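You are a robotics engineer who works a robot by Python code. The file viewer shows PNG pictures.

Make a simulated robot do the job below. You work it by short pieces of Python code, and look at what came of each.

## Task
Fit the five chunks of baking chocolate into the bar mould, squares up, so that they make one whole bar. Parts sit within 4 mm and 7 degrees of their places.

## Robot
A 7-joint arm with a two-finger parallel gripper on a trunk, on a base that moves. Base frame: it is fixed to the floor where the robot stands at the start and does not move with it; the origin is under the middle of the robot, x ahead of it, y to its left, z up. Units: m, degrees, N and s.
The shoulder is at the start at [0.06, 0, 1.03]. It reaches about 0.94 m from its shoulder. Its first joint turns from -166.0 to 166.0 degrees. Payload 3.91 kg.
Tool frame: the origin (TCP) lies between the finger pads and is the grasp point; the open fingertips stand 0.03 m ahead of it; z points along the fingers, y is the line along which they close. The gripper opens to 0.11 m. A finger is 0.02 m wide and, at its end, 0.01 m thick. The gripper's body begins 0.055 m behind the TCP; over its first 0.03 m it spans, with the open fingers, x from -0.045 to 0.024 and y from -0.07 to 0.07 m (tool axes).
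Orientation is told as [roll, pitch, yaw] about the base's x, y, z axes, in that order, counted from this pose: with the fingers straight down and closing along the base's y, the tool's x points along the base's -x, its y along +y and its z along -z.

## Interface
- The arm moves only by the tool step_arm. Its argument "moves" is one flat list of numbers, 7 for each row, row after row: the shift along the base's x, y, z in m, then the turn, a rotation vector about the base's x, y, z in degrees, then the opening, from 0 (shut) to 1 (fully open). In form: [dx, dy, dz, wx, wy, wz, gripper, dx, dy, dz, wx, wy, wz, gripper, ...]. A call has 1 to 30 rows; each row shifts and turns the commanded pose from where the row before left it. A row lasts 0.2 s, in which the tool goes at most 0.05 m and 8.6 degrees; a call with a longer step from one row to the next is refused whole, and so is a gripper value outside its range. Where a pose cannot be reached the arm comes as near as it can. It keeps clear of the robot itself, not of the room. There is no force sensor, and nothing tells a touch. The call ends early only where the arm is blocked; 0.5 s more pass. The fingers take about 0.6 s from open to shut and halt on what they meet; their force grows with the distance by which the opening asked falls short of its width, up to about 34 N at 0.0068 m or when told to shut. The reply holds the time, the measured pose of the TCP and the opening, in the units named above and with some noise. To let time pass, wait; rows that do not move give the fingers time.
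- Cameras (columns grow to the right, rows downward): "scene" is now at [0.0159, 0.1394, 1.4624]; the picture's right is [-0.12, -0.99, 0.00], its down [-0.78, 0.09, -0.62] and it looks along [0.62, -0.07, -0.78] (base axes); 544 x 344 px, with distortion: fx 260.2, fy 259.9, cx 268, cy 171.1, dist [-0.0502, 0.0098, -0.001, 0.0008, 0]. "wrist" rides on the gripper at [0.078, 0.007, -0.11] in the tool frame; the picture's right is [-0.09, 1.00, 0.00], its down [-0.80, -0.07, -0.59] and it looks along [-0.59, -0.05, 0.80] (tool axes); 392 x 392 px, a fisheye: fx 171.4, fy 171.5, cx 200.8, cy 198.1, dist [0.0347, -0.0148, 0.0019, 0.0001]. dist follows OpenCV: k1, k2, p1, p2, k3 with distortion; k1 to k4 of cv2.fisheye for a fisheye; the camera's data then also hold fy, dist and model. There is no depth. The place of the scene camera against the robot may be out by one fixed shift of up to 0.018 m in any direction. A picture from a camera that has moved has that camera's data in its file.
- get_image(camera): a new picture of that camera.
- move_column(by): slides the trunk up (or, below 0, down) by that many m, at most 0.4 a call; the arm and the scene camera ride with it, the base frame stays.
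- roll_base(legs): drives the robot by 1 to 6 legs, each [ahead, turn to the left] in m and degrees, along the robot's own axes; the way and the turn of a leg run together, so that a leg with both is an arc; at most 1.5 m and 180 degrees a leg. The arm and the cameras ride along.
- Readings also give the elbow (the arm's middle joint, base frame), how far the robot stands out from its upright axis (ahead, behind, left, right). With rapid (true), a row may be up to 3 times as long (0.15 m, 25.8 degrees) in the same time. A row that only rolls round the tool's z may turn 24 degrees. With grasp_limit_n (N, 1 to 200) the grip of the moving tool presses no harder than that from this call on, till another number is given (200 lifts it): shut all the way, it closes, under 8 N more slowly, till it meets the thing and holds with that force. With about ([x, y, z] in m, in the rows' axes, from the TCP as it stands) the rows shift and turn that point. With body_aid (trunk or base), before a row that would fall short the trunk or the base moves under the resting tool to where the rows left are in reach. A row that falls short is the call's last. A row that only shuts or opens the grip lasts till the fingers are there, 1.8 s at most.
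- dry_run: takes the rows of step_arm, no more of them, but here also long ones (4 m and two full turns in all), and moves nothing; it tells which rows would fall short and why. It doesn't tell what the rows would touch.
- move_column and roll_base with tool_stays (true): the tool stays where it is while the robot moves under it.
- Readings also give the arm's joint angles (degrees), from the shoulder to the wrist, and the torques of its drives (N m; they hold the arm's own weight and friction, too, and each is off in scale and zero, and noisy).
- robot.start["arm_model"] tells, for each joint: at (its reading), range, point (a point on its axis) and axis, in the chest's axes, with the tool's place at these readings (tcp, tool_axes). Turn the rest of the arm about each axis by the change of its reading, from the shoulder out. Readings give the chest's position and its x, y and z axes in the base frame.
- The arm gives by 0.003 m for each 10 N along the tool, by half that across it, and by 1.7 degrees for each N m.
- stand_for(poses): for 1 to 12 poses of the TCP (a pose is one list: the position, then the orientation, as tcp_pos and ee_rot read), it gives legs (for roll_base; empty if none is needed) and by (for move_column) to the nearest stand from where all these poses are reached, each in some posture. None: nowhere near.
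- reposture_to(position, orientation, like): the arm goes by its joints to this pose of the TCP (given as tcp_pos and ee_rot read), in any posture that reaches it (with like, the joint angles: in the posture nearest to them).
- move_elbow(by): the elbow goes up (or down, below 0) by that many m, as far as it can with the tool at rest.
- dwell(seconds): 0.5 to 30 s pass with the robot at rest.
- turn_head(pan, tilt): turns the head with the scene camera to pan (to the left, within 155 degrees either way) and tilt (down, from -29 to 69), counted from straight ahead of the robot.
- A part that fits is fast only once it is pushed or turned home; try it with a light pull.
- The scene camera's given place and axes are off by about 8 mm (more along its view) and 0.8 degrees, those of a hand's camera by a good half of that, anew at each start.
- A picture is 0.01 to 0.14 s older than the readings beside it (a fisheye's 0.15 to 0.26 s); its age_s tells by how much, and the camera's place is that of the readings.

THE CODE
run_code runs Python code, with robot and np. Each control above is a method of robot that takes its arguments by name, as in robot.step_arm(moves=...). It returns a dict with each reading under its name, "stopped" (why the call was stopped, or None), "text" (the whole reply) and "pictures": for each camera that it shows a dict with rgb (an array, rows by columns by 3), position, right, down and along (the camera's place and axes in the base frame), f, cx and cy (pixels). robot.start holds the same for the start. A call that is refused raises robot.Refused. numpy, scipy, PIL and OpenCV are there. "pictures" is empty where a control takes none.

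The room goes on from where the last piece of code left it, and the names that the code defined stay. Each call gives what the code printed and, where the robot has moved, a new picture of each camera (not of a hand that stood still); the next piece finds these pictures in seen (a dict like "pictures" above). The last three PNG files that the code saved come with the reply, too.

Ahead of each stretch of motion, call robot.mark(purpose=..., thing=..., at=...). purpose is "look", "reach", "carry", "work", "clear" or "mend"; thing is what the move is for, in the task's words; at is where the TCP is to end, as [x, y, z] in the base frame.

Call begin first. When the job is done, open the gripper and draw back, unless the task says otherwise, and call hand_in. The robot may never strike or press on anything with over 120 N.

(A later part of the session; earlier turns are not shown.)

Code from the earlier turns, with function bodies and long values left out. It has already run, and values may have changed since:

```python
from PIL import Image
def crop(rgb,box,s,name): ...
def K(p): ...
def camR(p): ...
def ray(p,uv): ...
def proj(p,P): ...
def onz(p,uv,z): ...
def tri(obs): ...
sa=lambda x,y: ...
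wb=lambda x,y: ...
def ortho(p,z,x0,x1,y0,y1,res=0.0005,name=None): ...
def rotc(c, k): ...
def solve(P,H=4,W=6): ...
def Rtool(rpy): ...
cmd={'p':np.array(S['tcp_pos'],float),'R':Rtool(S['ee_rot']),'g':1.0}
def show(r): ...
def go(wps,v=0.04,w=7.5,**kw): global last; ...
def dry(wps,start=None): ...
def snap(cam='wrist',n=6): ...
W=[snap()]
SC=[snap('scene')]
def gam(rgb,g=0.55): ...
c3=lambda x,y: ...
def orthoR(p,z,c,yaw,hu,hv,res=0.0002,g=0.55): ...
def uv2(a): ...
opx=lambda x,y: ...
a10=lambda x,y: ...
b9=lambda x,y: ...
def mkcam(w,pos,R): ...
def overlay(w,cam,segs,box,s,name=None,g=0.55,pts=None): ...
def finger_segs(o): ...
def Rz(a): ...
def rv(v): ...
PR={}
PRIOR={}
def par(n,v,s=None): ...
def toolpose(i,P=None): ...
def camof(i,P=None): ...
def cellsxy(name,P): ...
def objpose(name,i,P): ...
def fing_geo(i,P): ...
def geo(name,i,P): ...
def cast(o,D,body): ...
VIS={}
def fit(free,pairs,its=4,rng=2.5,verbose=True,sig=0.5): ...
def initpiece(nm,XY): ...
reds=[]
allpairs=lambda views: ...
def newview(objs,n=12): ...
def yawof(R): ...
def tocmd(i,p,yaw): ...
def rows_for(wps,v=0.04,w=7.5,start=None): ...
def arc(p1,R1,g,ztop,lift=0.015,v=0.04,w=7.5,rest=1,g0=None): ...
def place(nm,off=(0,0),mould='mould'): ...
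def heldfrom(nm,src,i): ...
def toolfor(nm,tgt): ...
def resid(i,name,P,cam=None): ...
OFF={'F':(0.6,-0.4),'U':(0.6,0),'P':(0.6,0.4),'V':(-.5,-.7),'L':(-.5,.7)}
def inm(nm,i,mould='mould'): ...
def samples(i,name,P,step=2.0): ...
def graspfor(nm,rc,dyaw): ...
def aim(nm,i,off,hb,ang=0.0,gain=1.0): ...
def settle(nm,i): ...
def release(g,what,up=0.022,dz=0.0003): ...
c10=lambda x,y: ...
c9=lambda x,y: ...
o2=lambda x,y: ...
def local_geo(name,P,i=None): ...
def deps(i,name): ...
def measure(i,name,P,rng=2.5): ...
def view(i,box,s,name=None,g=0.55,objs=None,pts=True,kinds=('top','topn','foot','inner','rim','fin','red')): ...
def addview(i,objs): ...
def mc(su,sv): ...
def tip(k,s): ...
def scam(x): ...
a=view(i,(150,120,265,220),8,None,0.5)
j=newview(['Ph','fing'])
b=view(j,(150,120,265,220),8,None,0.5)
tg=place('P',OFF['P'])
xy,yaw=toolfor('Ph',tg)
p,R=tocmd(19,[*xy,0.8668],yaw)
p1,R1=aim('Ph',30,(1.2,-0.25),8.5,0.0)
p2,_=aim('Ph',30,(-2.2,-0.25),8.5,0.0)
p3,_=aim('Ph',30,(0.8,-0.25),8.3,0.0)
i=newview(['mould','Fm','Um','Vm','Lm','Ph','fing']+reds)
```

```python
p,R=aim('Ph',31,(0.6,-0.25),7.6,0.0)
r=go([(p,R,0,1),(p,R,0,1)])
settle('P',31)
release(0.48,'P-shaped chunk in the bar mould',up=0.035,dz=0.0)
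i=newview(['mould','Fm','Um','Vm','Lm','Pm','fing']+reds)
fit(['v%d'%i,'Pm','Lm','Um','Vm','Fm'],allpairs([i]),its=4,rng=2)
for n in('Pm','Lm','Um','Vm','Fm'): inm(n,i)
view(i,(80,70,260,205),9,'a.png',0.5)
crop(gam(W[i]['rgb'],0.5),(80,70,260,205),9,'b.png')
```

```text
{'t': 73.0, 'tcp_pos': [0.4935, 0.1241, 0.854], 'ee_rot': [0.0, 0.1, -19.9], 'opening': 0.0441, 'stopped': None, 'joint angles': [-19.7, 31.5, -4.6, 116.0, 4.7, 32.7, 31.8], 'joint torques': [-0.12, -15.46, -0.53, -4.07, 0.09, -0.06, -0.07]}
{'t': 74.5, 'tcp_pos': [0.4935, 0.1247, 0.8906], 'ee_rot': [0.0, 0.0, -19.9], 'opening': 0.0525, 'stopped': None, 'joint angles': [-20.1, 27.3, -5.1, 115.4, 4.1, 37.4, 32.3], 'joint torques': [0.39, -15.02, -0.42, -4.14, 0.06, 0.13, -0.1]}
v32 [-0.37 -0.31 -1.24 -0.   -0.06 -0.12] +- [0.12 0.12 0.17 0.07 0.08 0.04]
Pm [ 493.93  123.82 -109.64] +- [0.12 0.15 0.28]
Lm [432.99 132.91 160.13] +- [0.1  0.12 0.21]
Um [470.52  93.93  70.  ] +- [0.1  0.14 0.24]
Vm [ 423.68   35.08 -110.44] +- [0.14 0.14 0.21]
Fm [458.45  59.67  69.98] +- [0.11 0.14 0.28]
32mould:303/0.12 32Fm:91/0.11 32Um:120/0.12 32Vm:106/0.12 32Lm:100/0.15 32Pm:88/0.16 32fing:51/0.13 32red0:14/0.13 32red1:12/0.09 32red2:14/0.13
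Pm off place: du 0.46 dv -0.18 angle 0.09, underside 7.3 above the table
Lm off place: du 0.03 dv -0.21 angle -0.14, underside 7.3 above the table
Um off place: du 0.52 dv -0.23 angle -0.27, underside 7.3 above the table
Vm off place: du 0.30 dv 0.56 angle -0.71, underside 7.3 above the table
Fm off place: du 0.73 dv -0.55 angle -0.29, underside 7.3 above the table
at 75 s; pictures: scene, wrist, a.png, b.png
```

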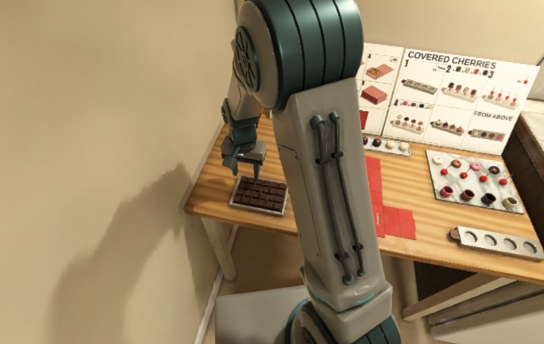

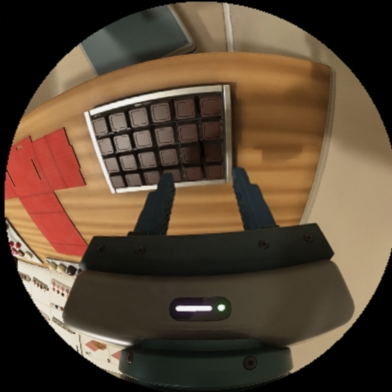

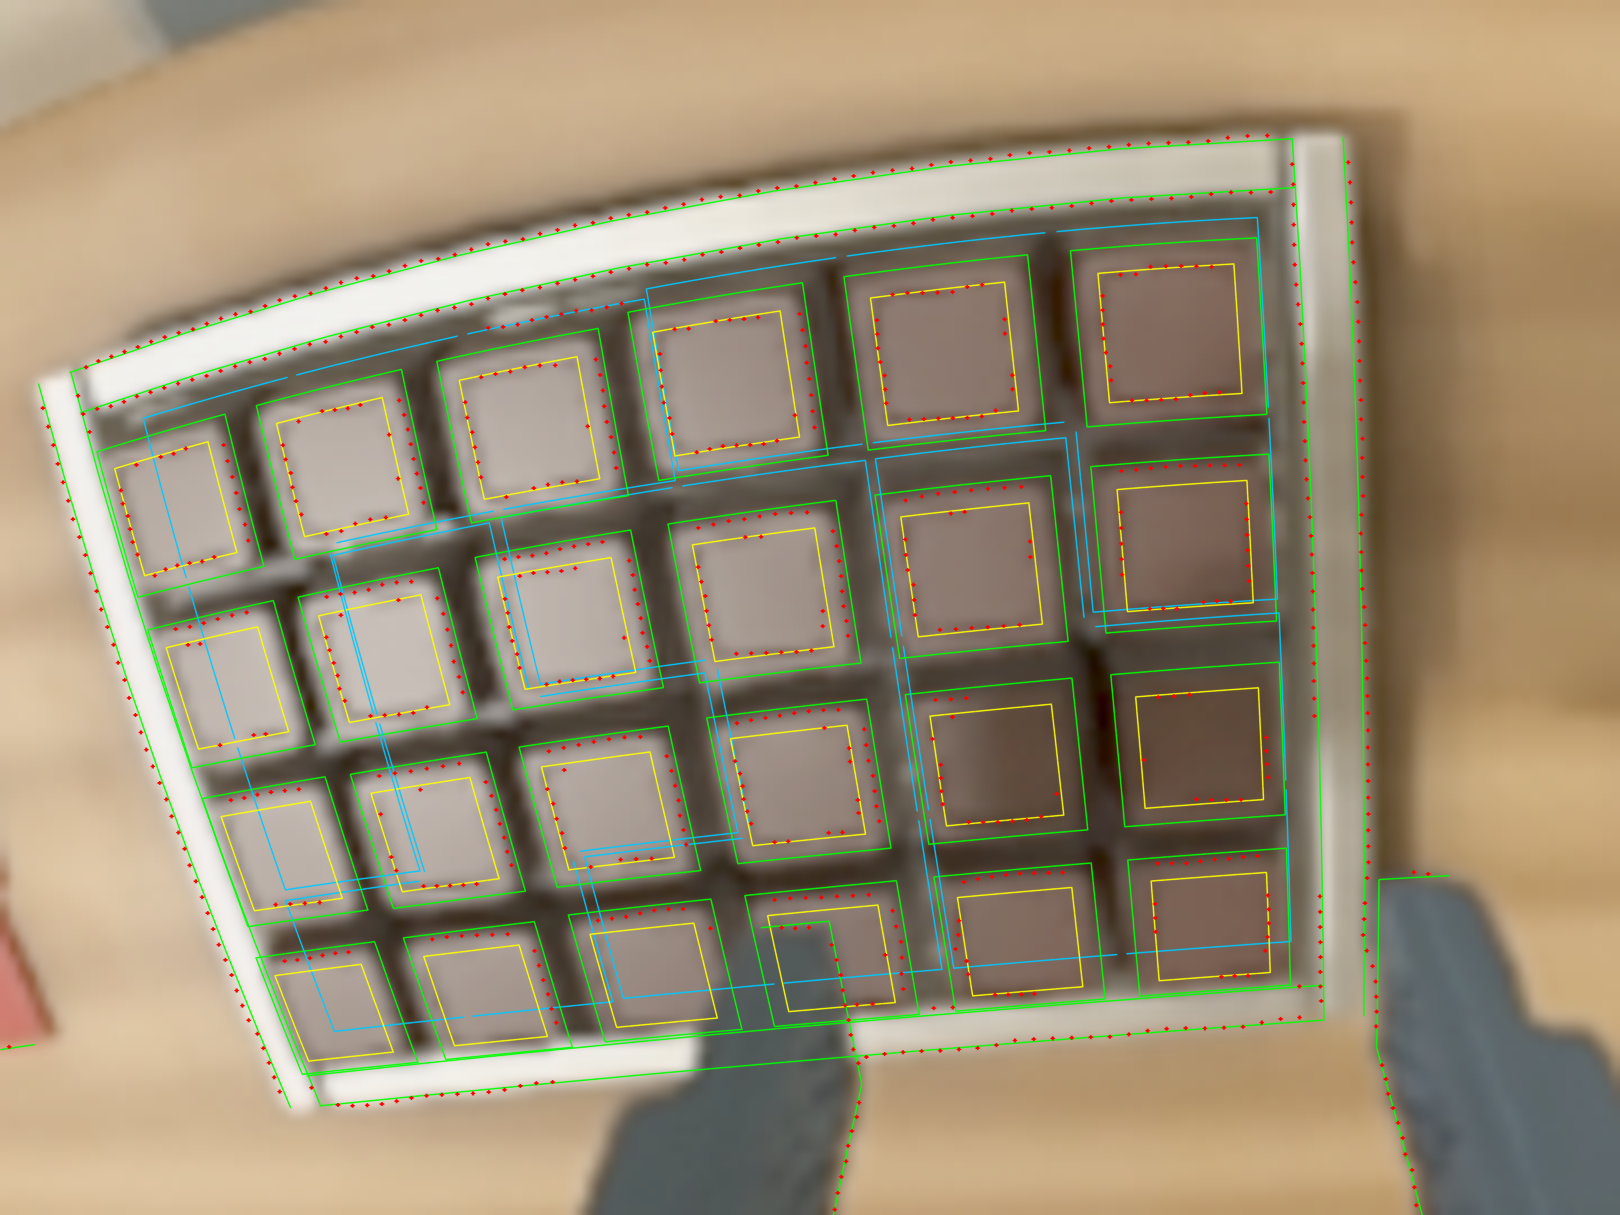

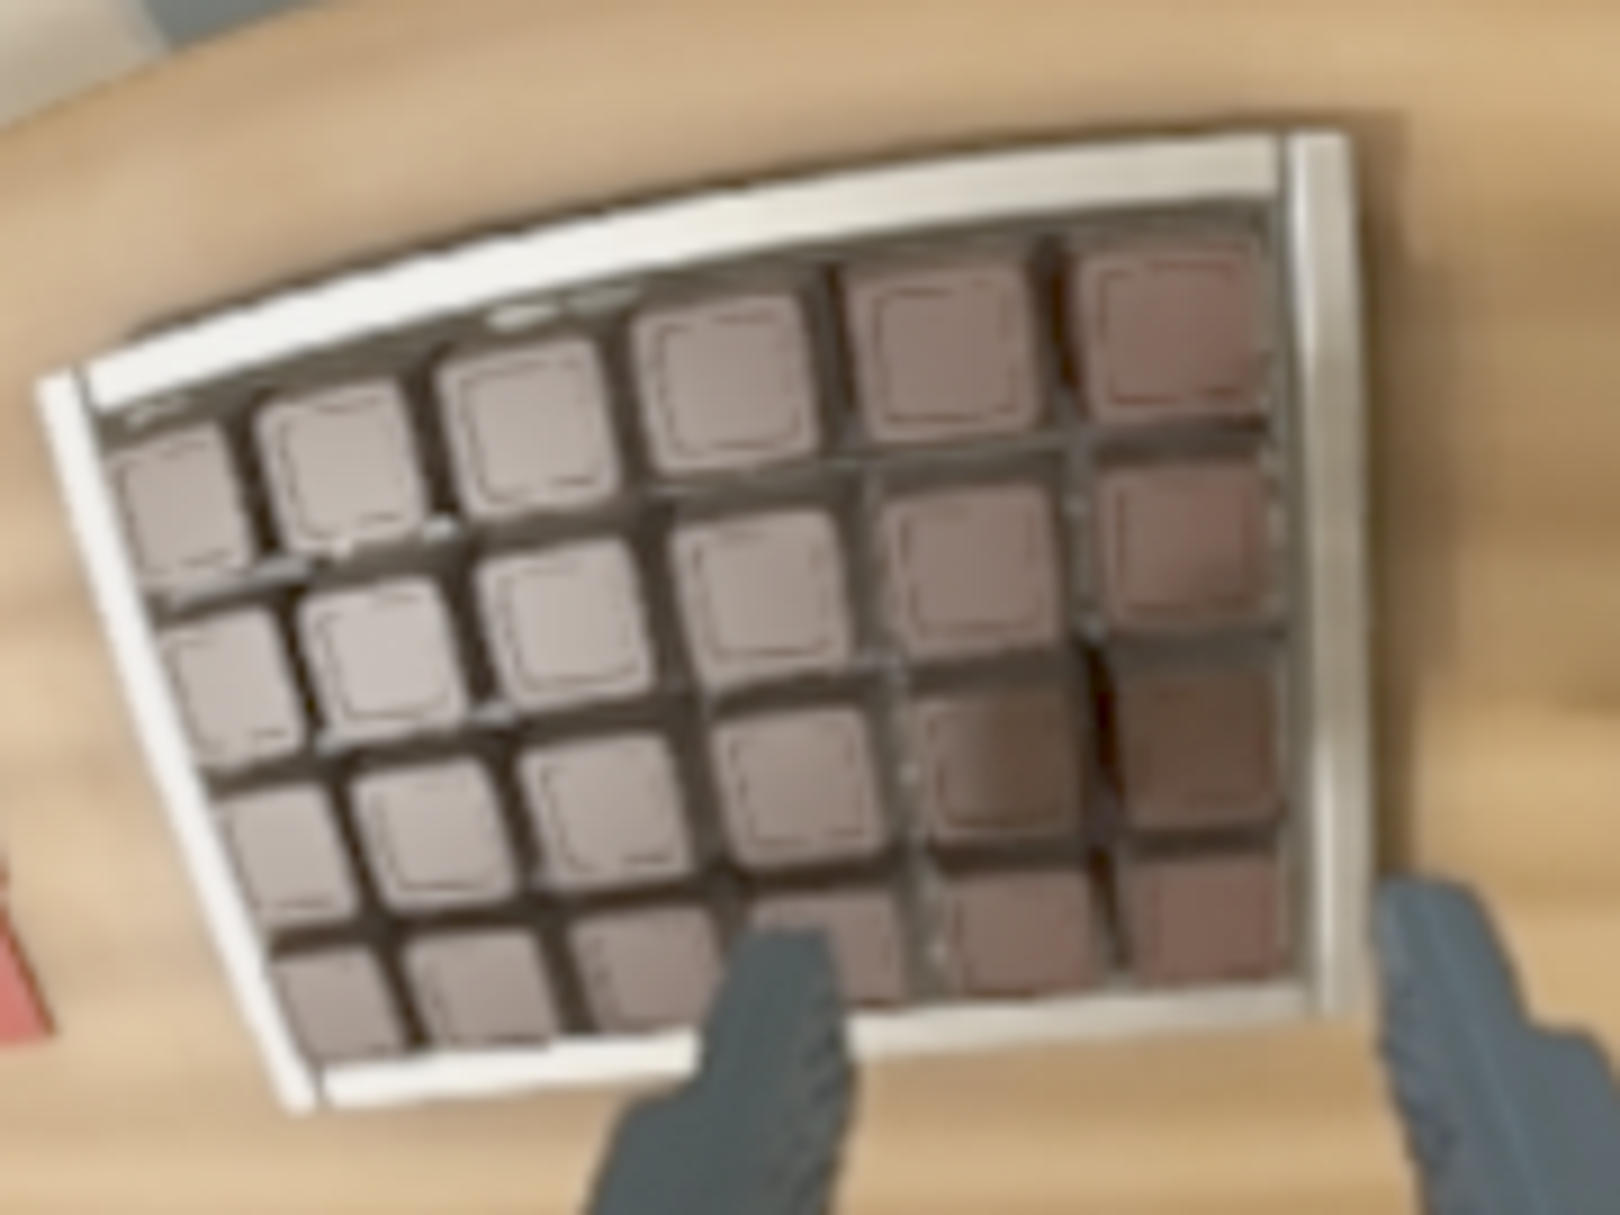

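```python
tgt=[0.50,0.10,1.0]
robot.mark(purpose='clear',thing='the whole bar in the bar mould',at=tgt)
r=go([(tgt,cmd['R'].copy(),1.0,4),(tgt,cmd['R'].copy(),1.0,1)])
i=newview(['mould','Fm','Um','Vm','Lm','Pm','fing']+reds)
fit(['v%d'%i],allpairs([i]),its=3,rng=2)
Image.fromarray(orthoR(camof(i),0.8235,PR['mould'][:2]/1000,PR['mould'][2],0.07,0.095,0.00018,0.6)).save('a.png')
sc=snap('scene',10)
crop(gam(sc['rgb'],0.7),(220,160,300,225),12,'b.png')
Image.fromarray(np.vstack([SC[1]['rgb'],sc['rgb']])).resize((1088,1376),Image.BICUBIC).save('c.png')
```

```text
{'t': 76.0, 'tcp_pos': [0.4994, 0.0987, 0.9994], 'ee_rot': [0.0, 0.0, -19.9], 'opening': 0.1097, 'stopped': None, 'joint angles': [-18.1, 17.1, -6.5, 109.6, 2.5, 53.4, 30.3], 'joint torques': [0.33, -13.28, -0.52, -4.81, 0.07, -0.04, -0.12]}
v33 [ 0.56  0.45  1.15  0.02 -0.03 -0.04] +- [0.32 0.3  0.3  0.08 0.09 0.05]
33mould:168/0.13 33fing:54/0.06 33red0:14/0.26 33red1:18/0.04 33red2:15/0.24
at 76 s; pictures: scene, wrist, a.png, b.png, c.png
```

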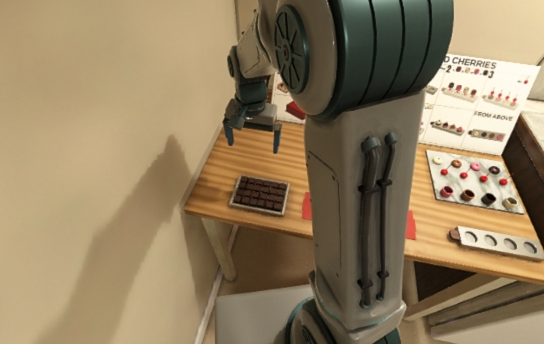

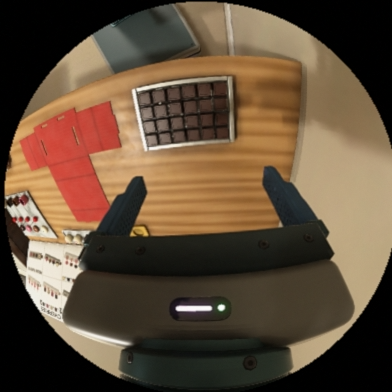

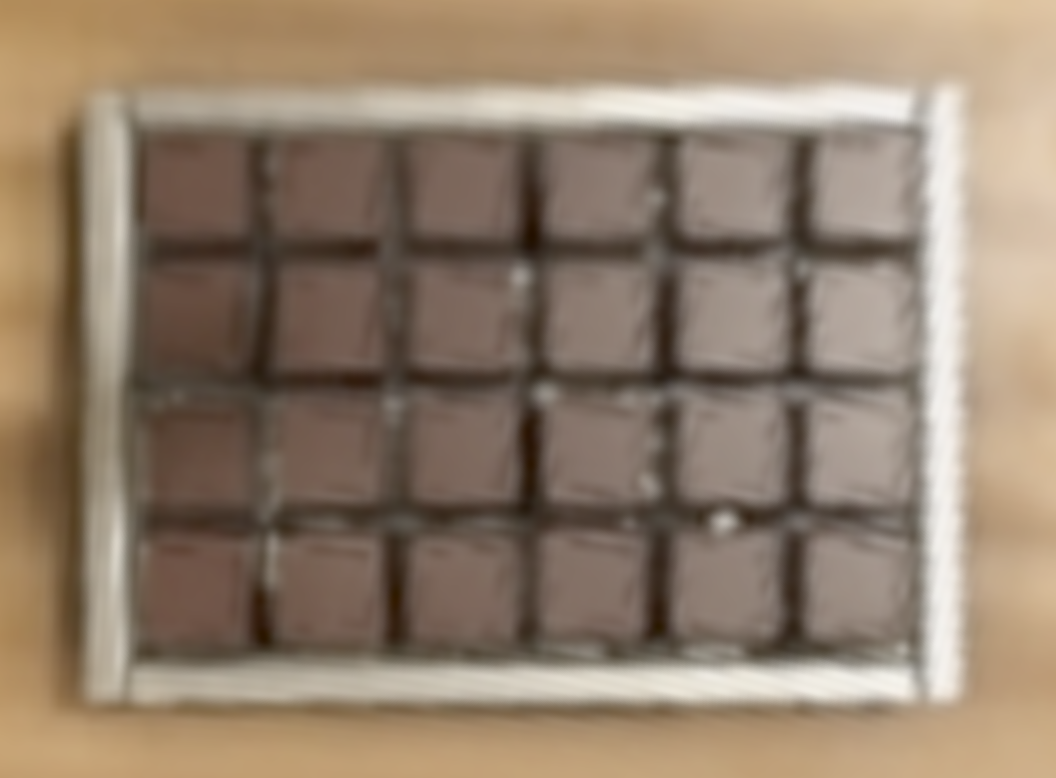

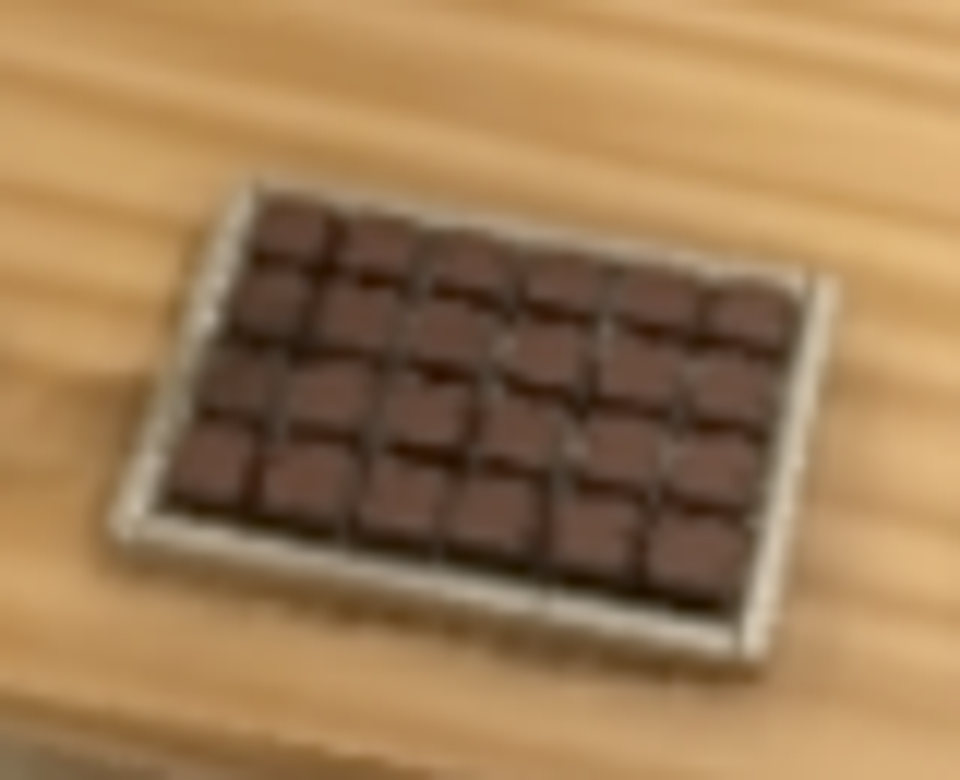

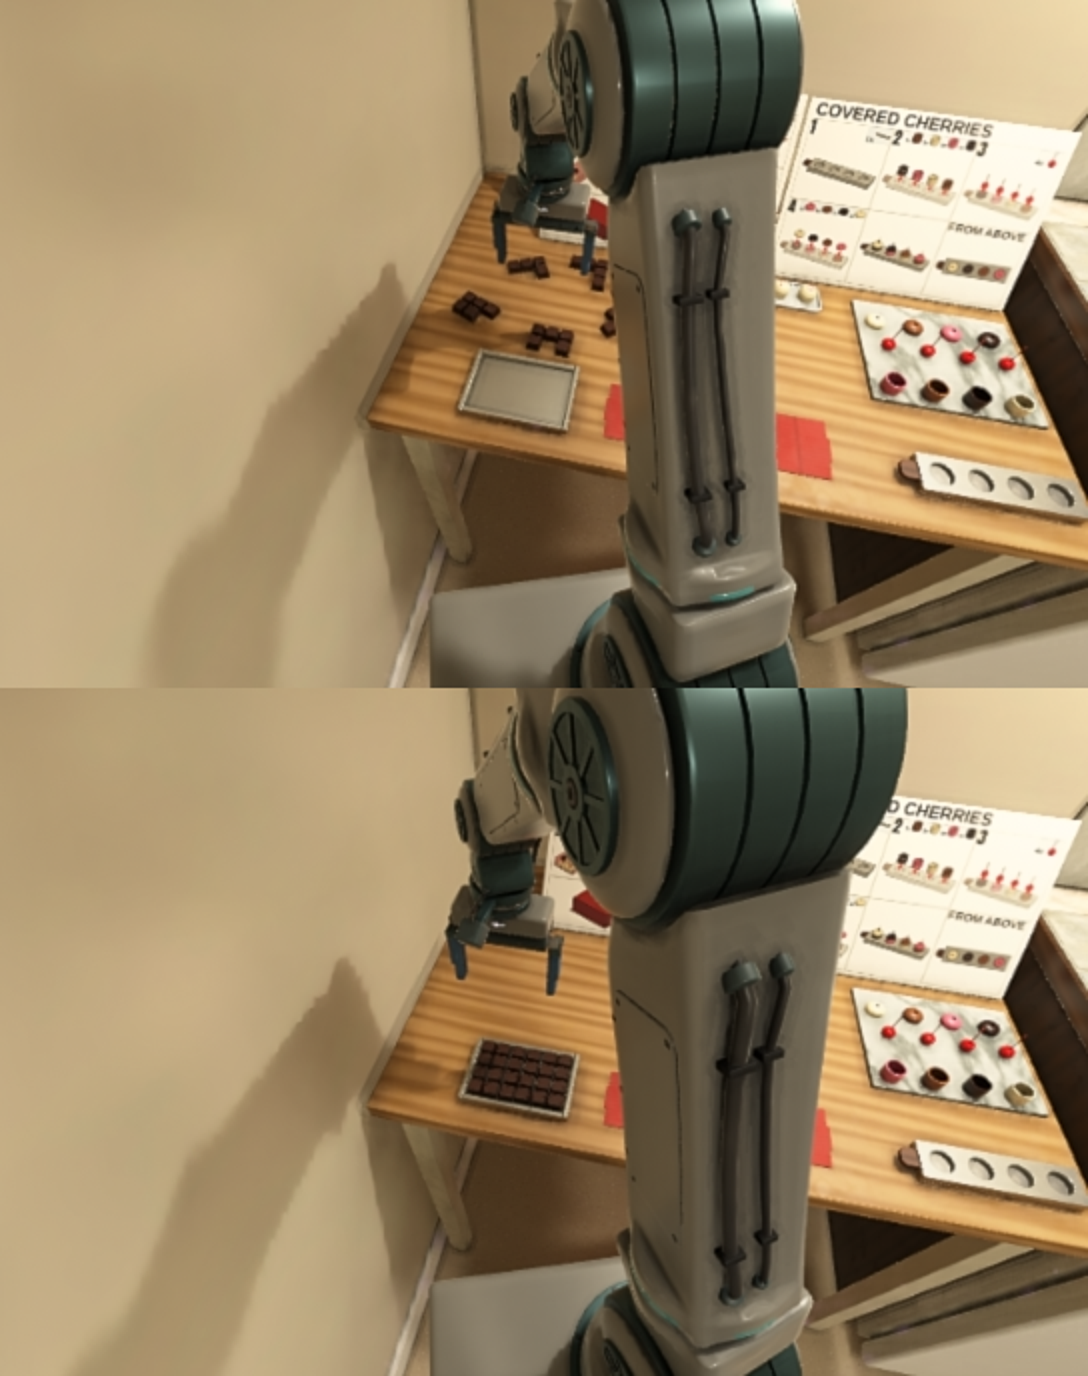

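Request:
hand_in()

```text
Handed in.
```

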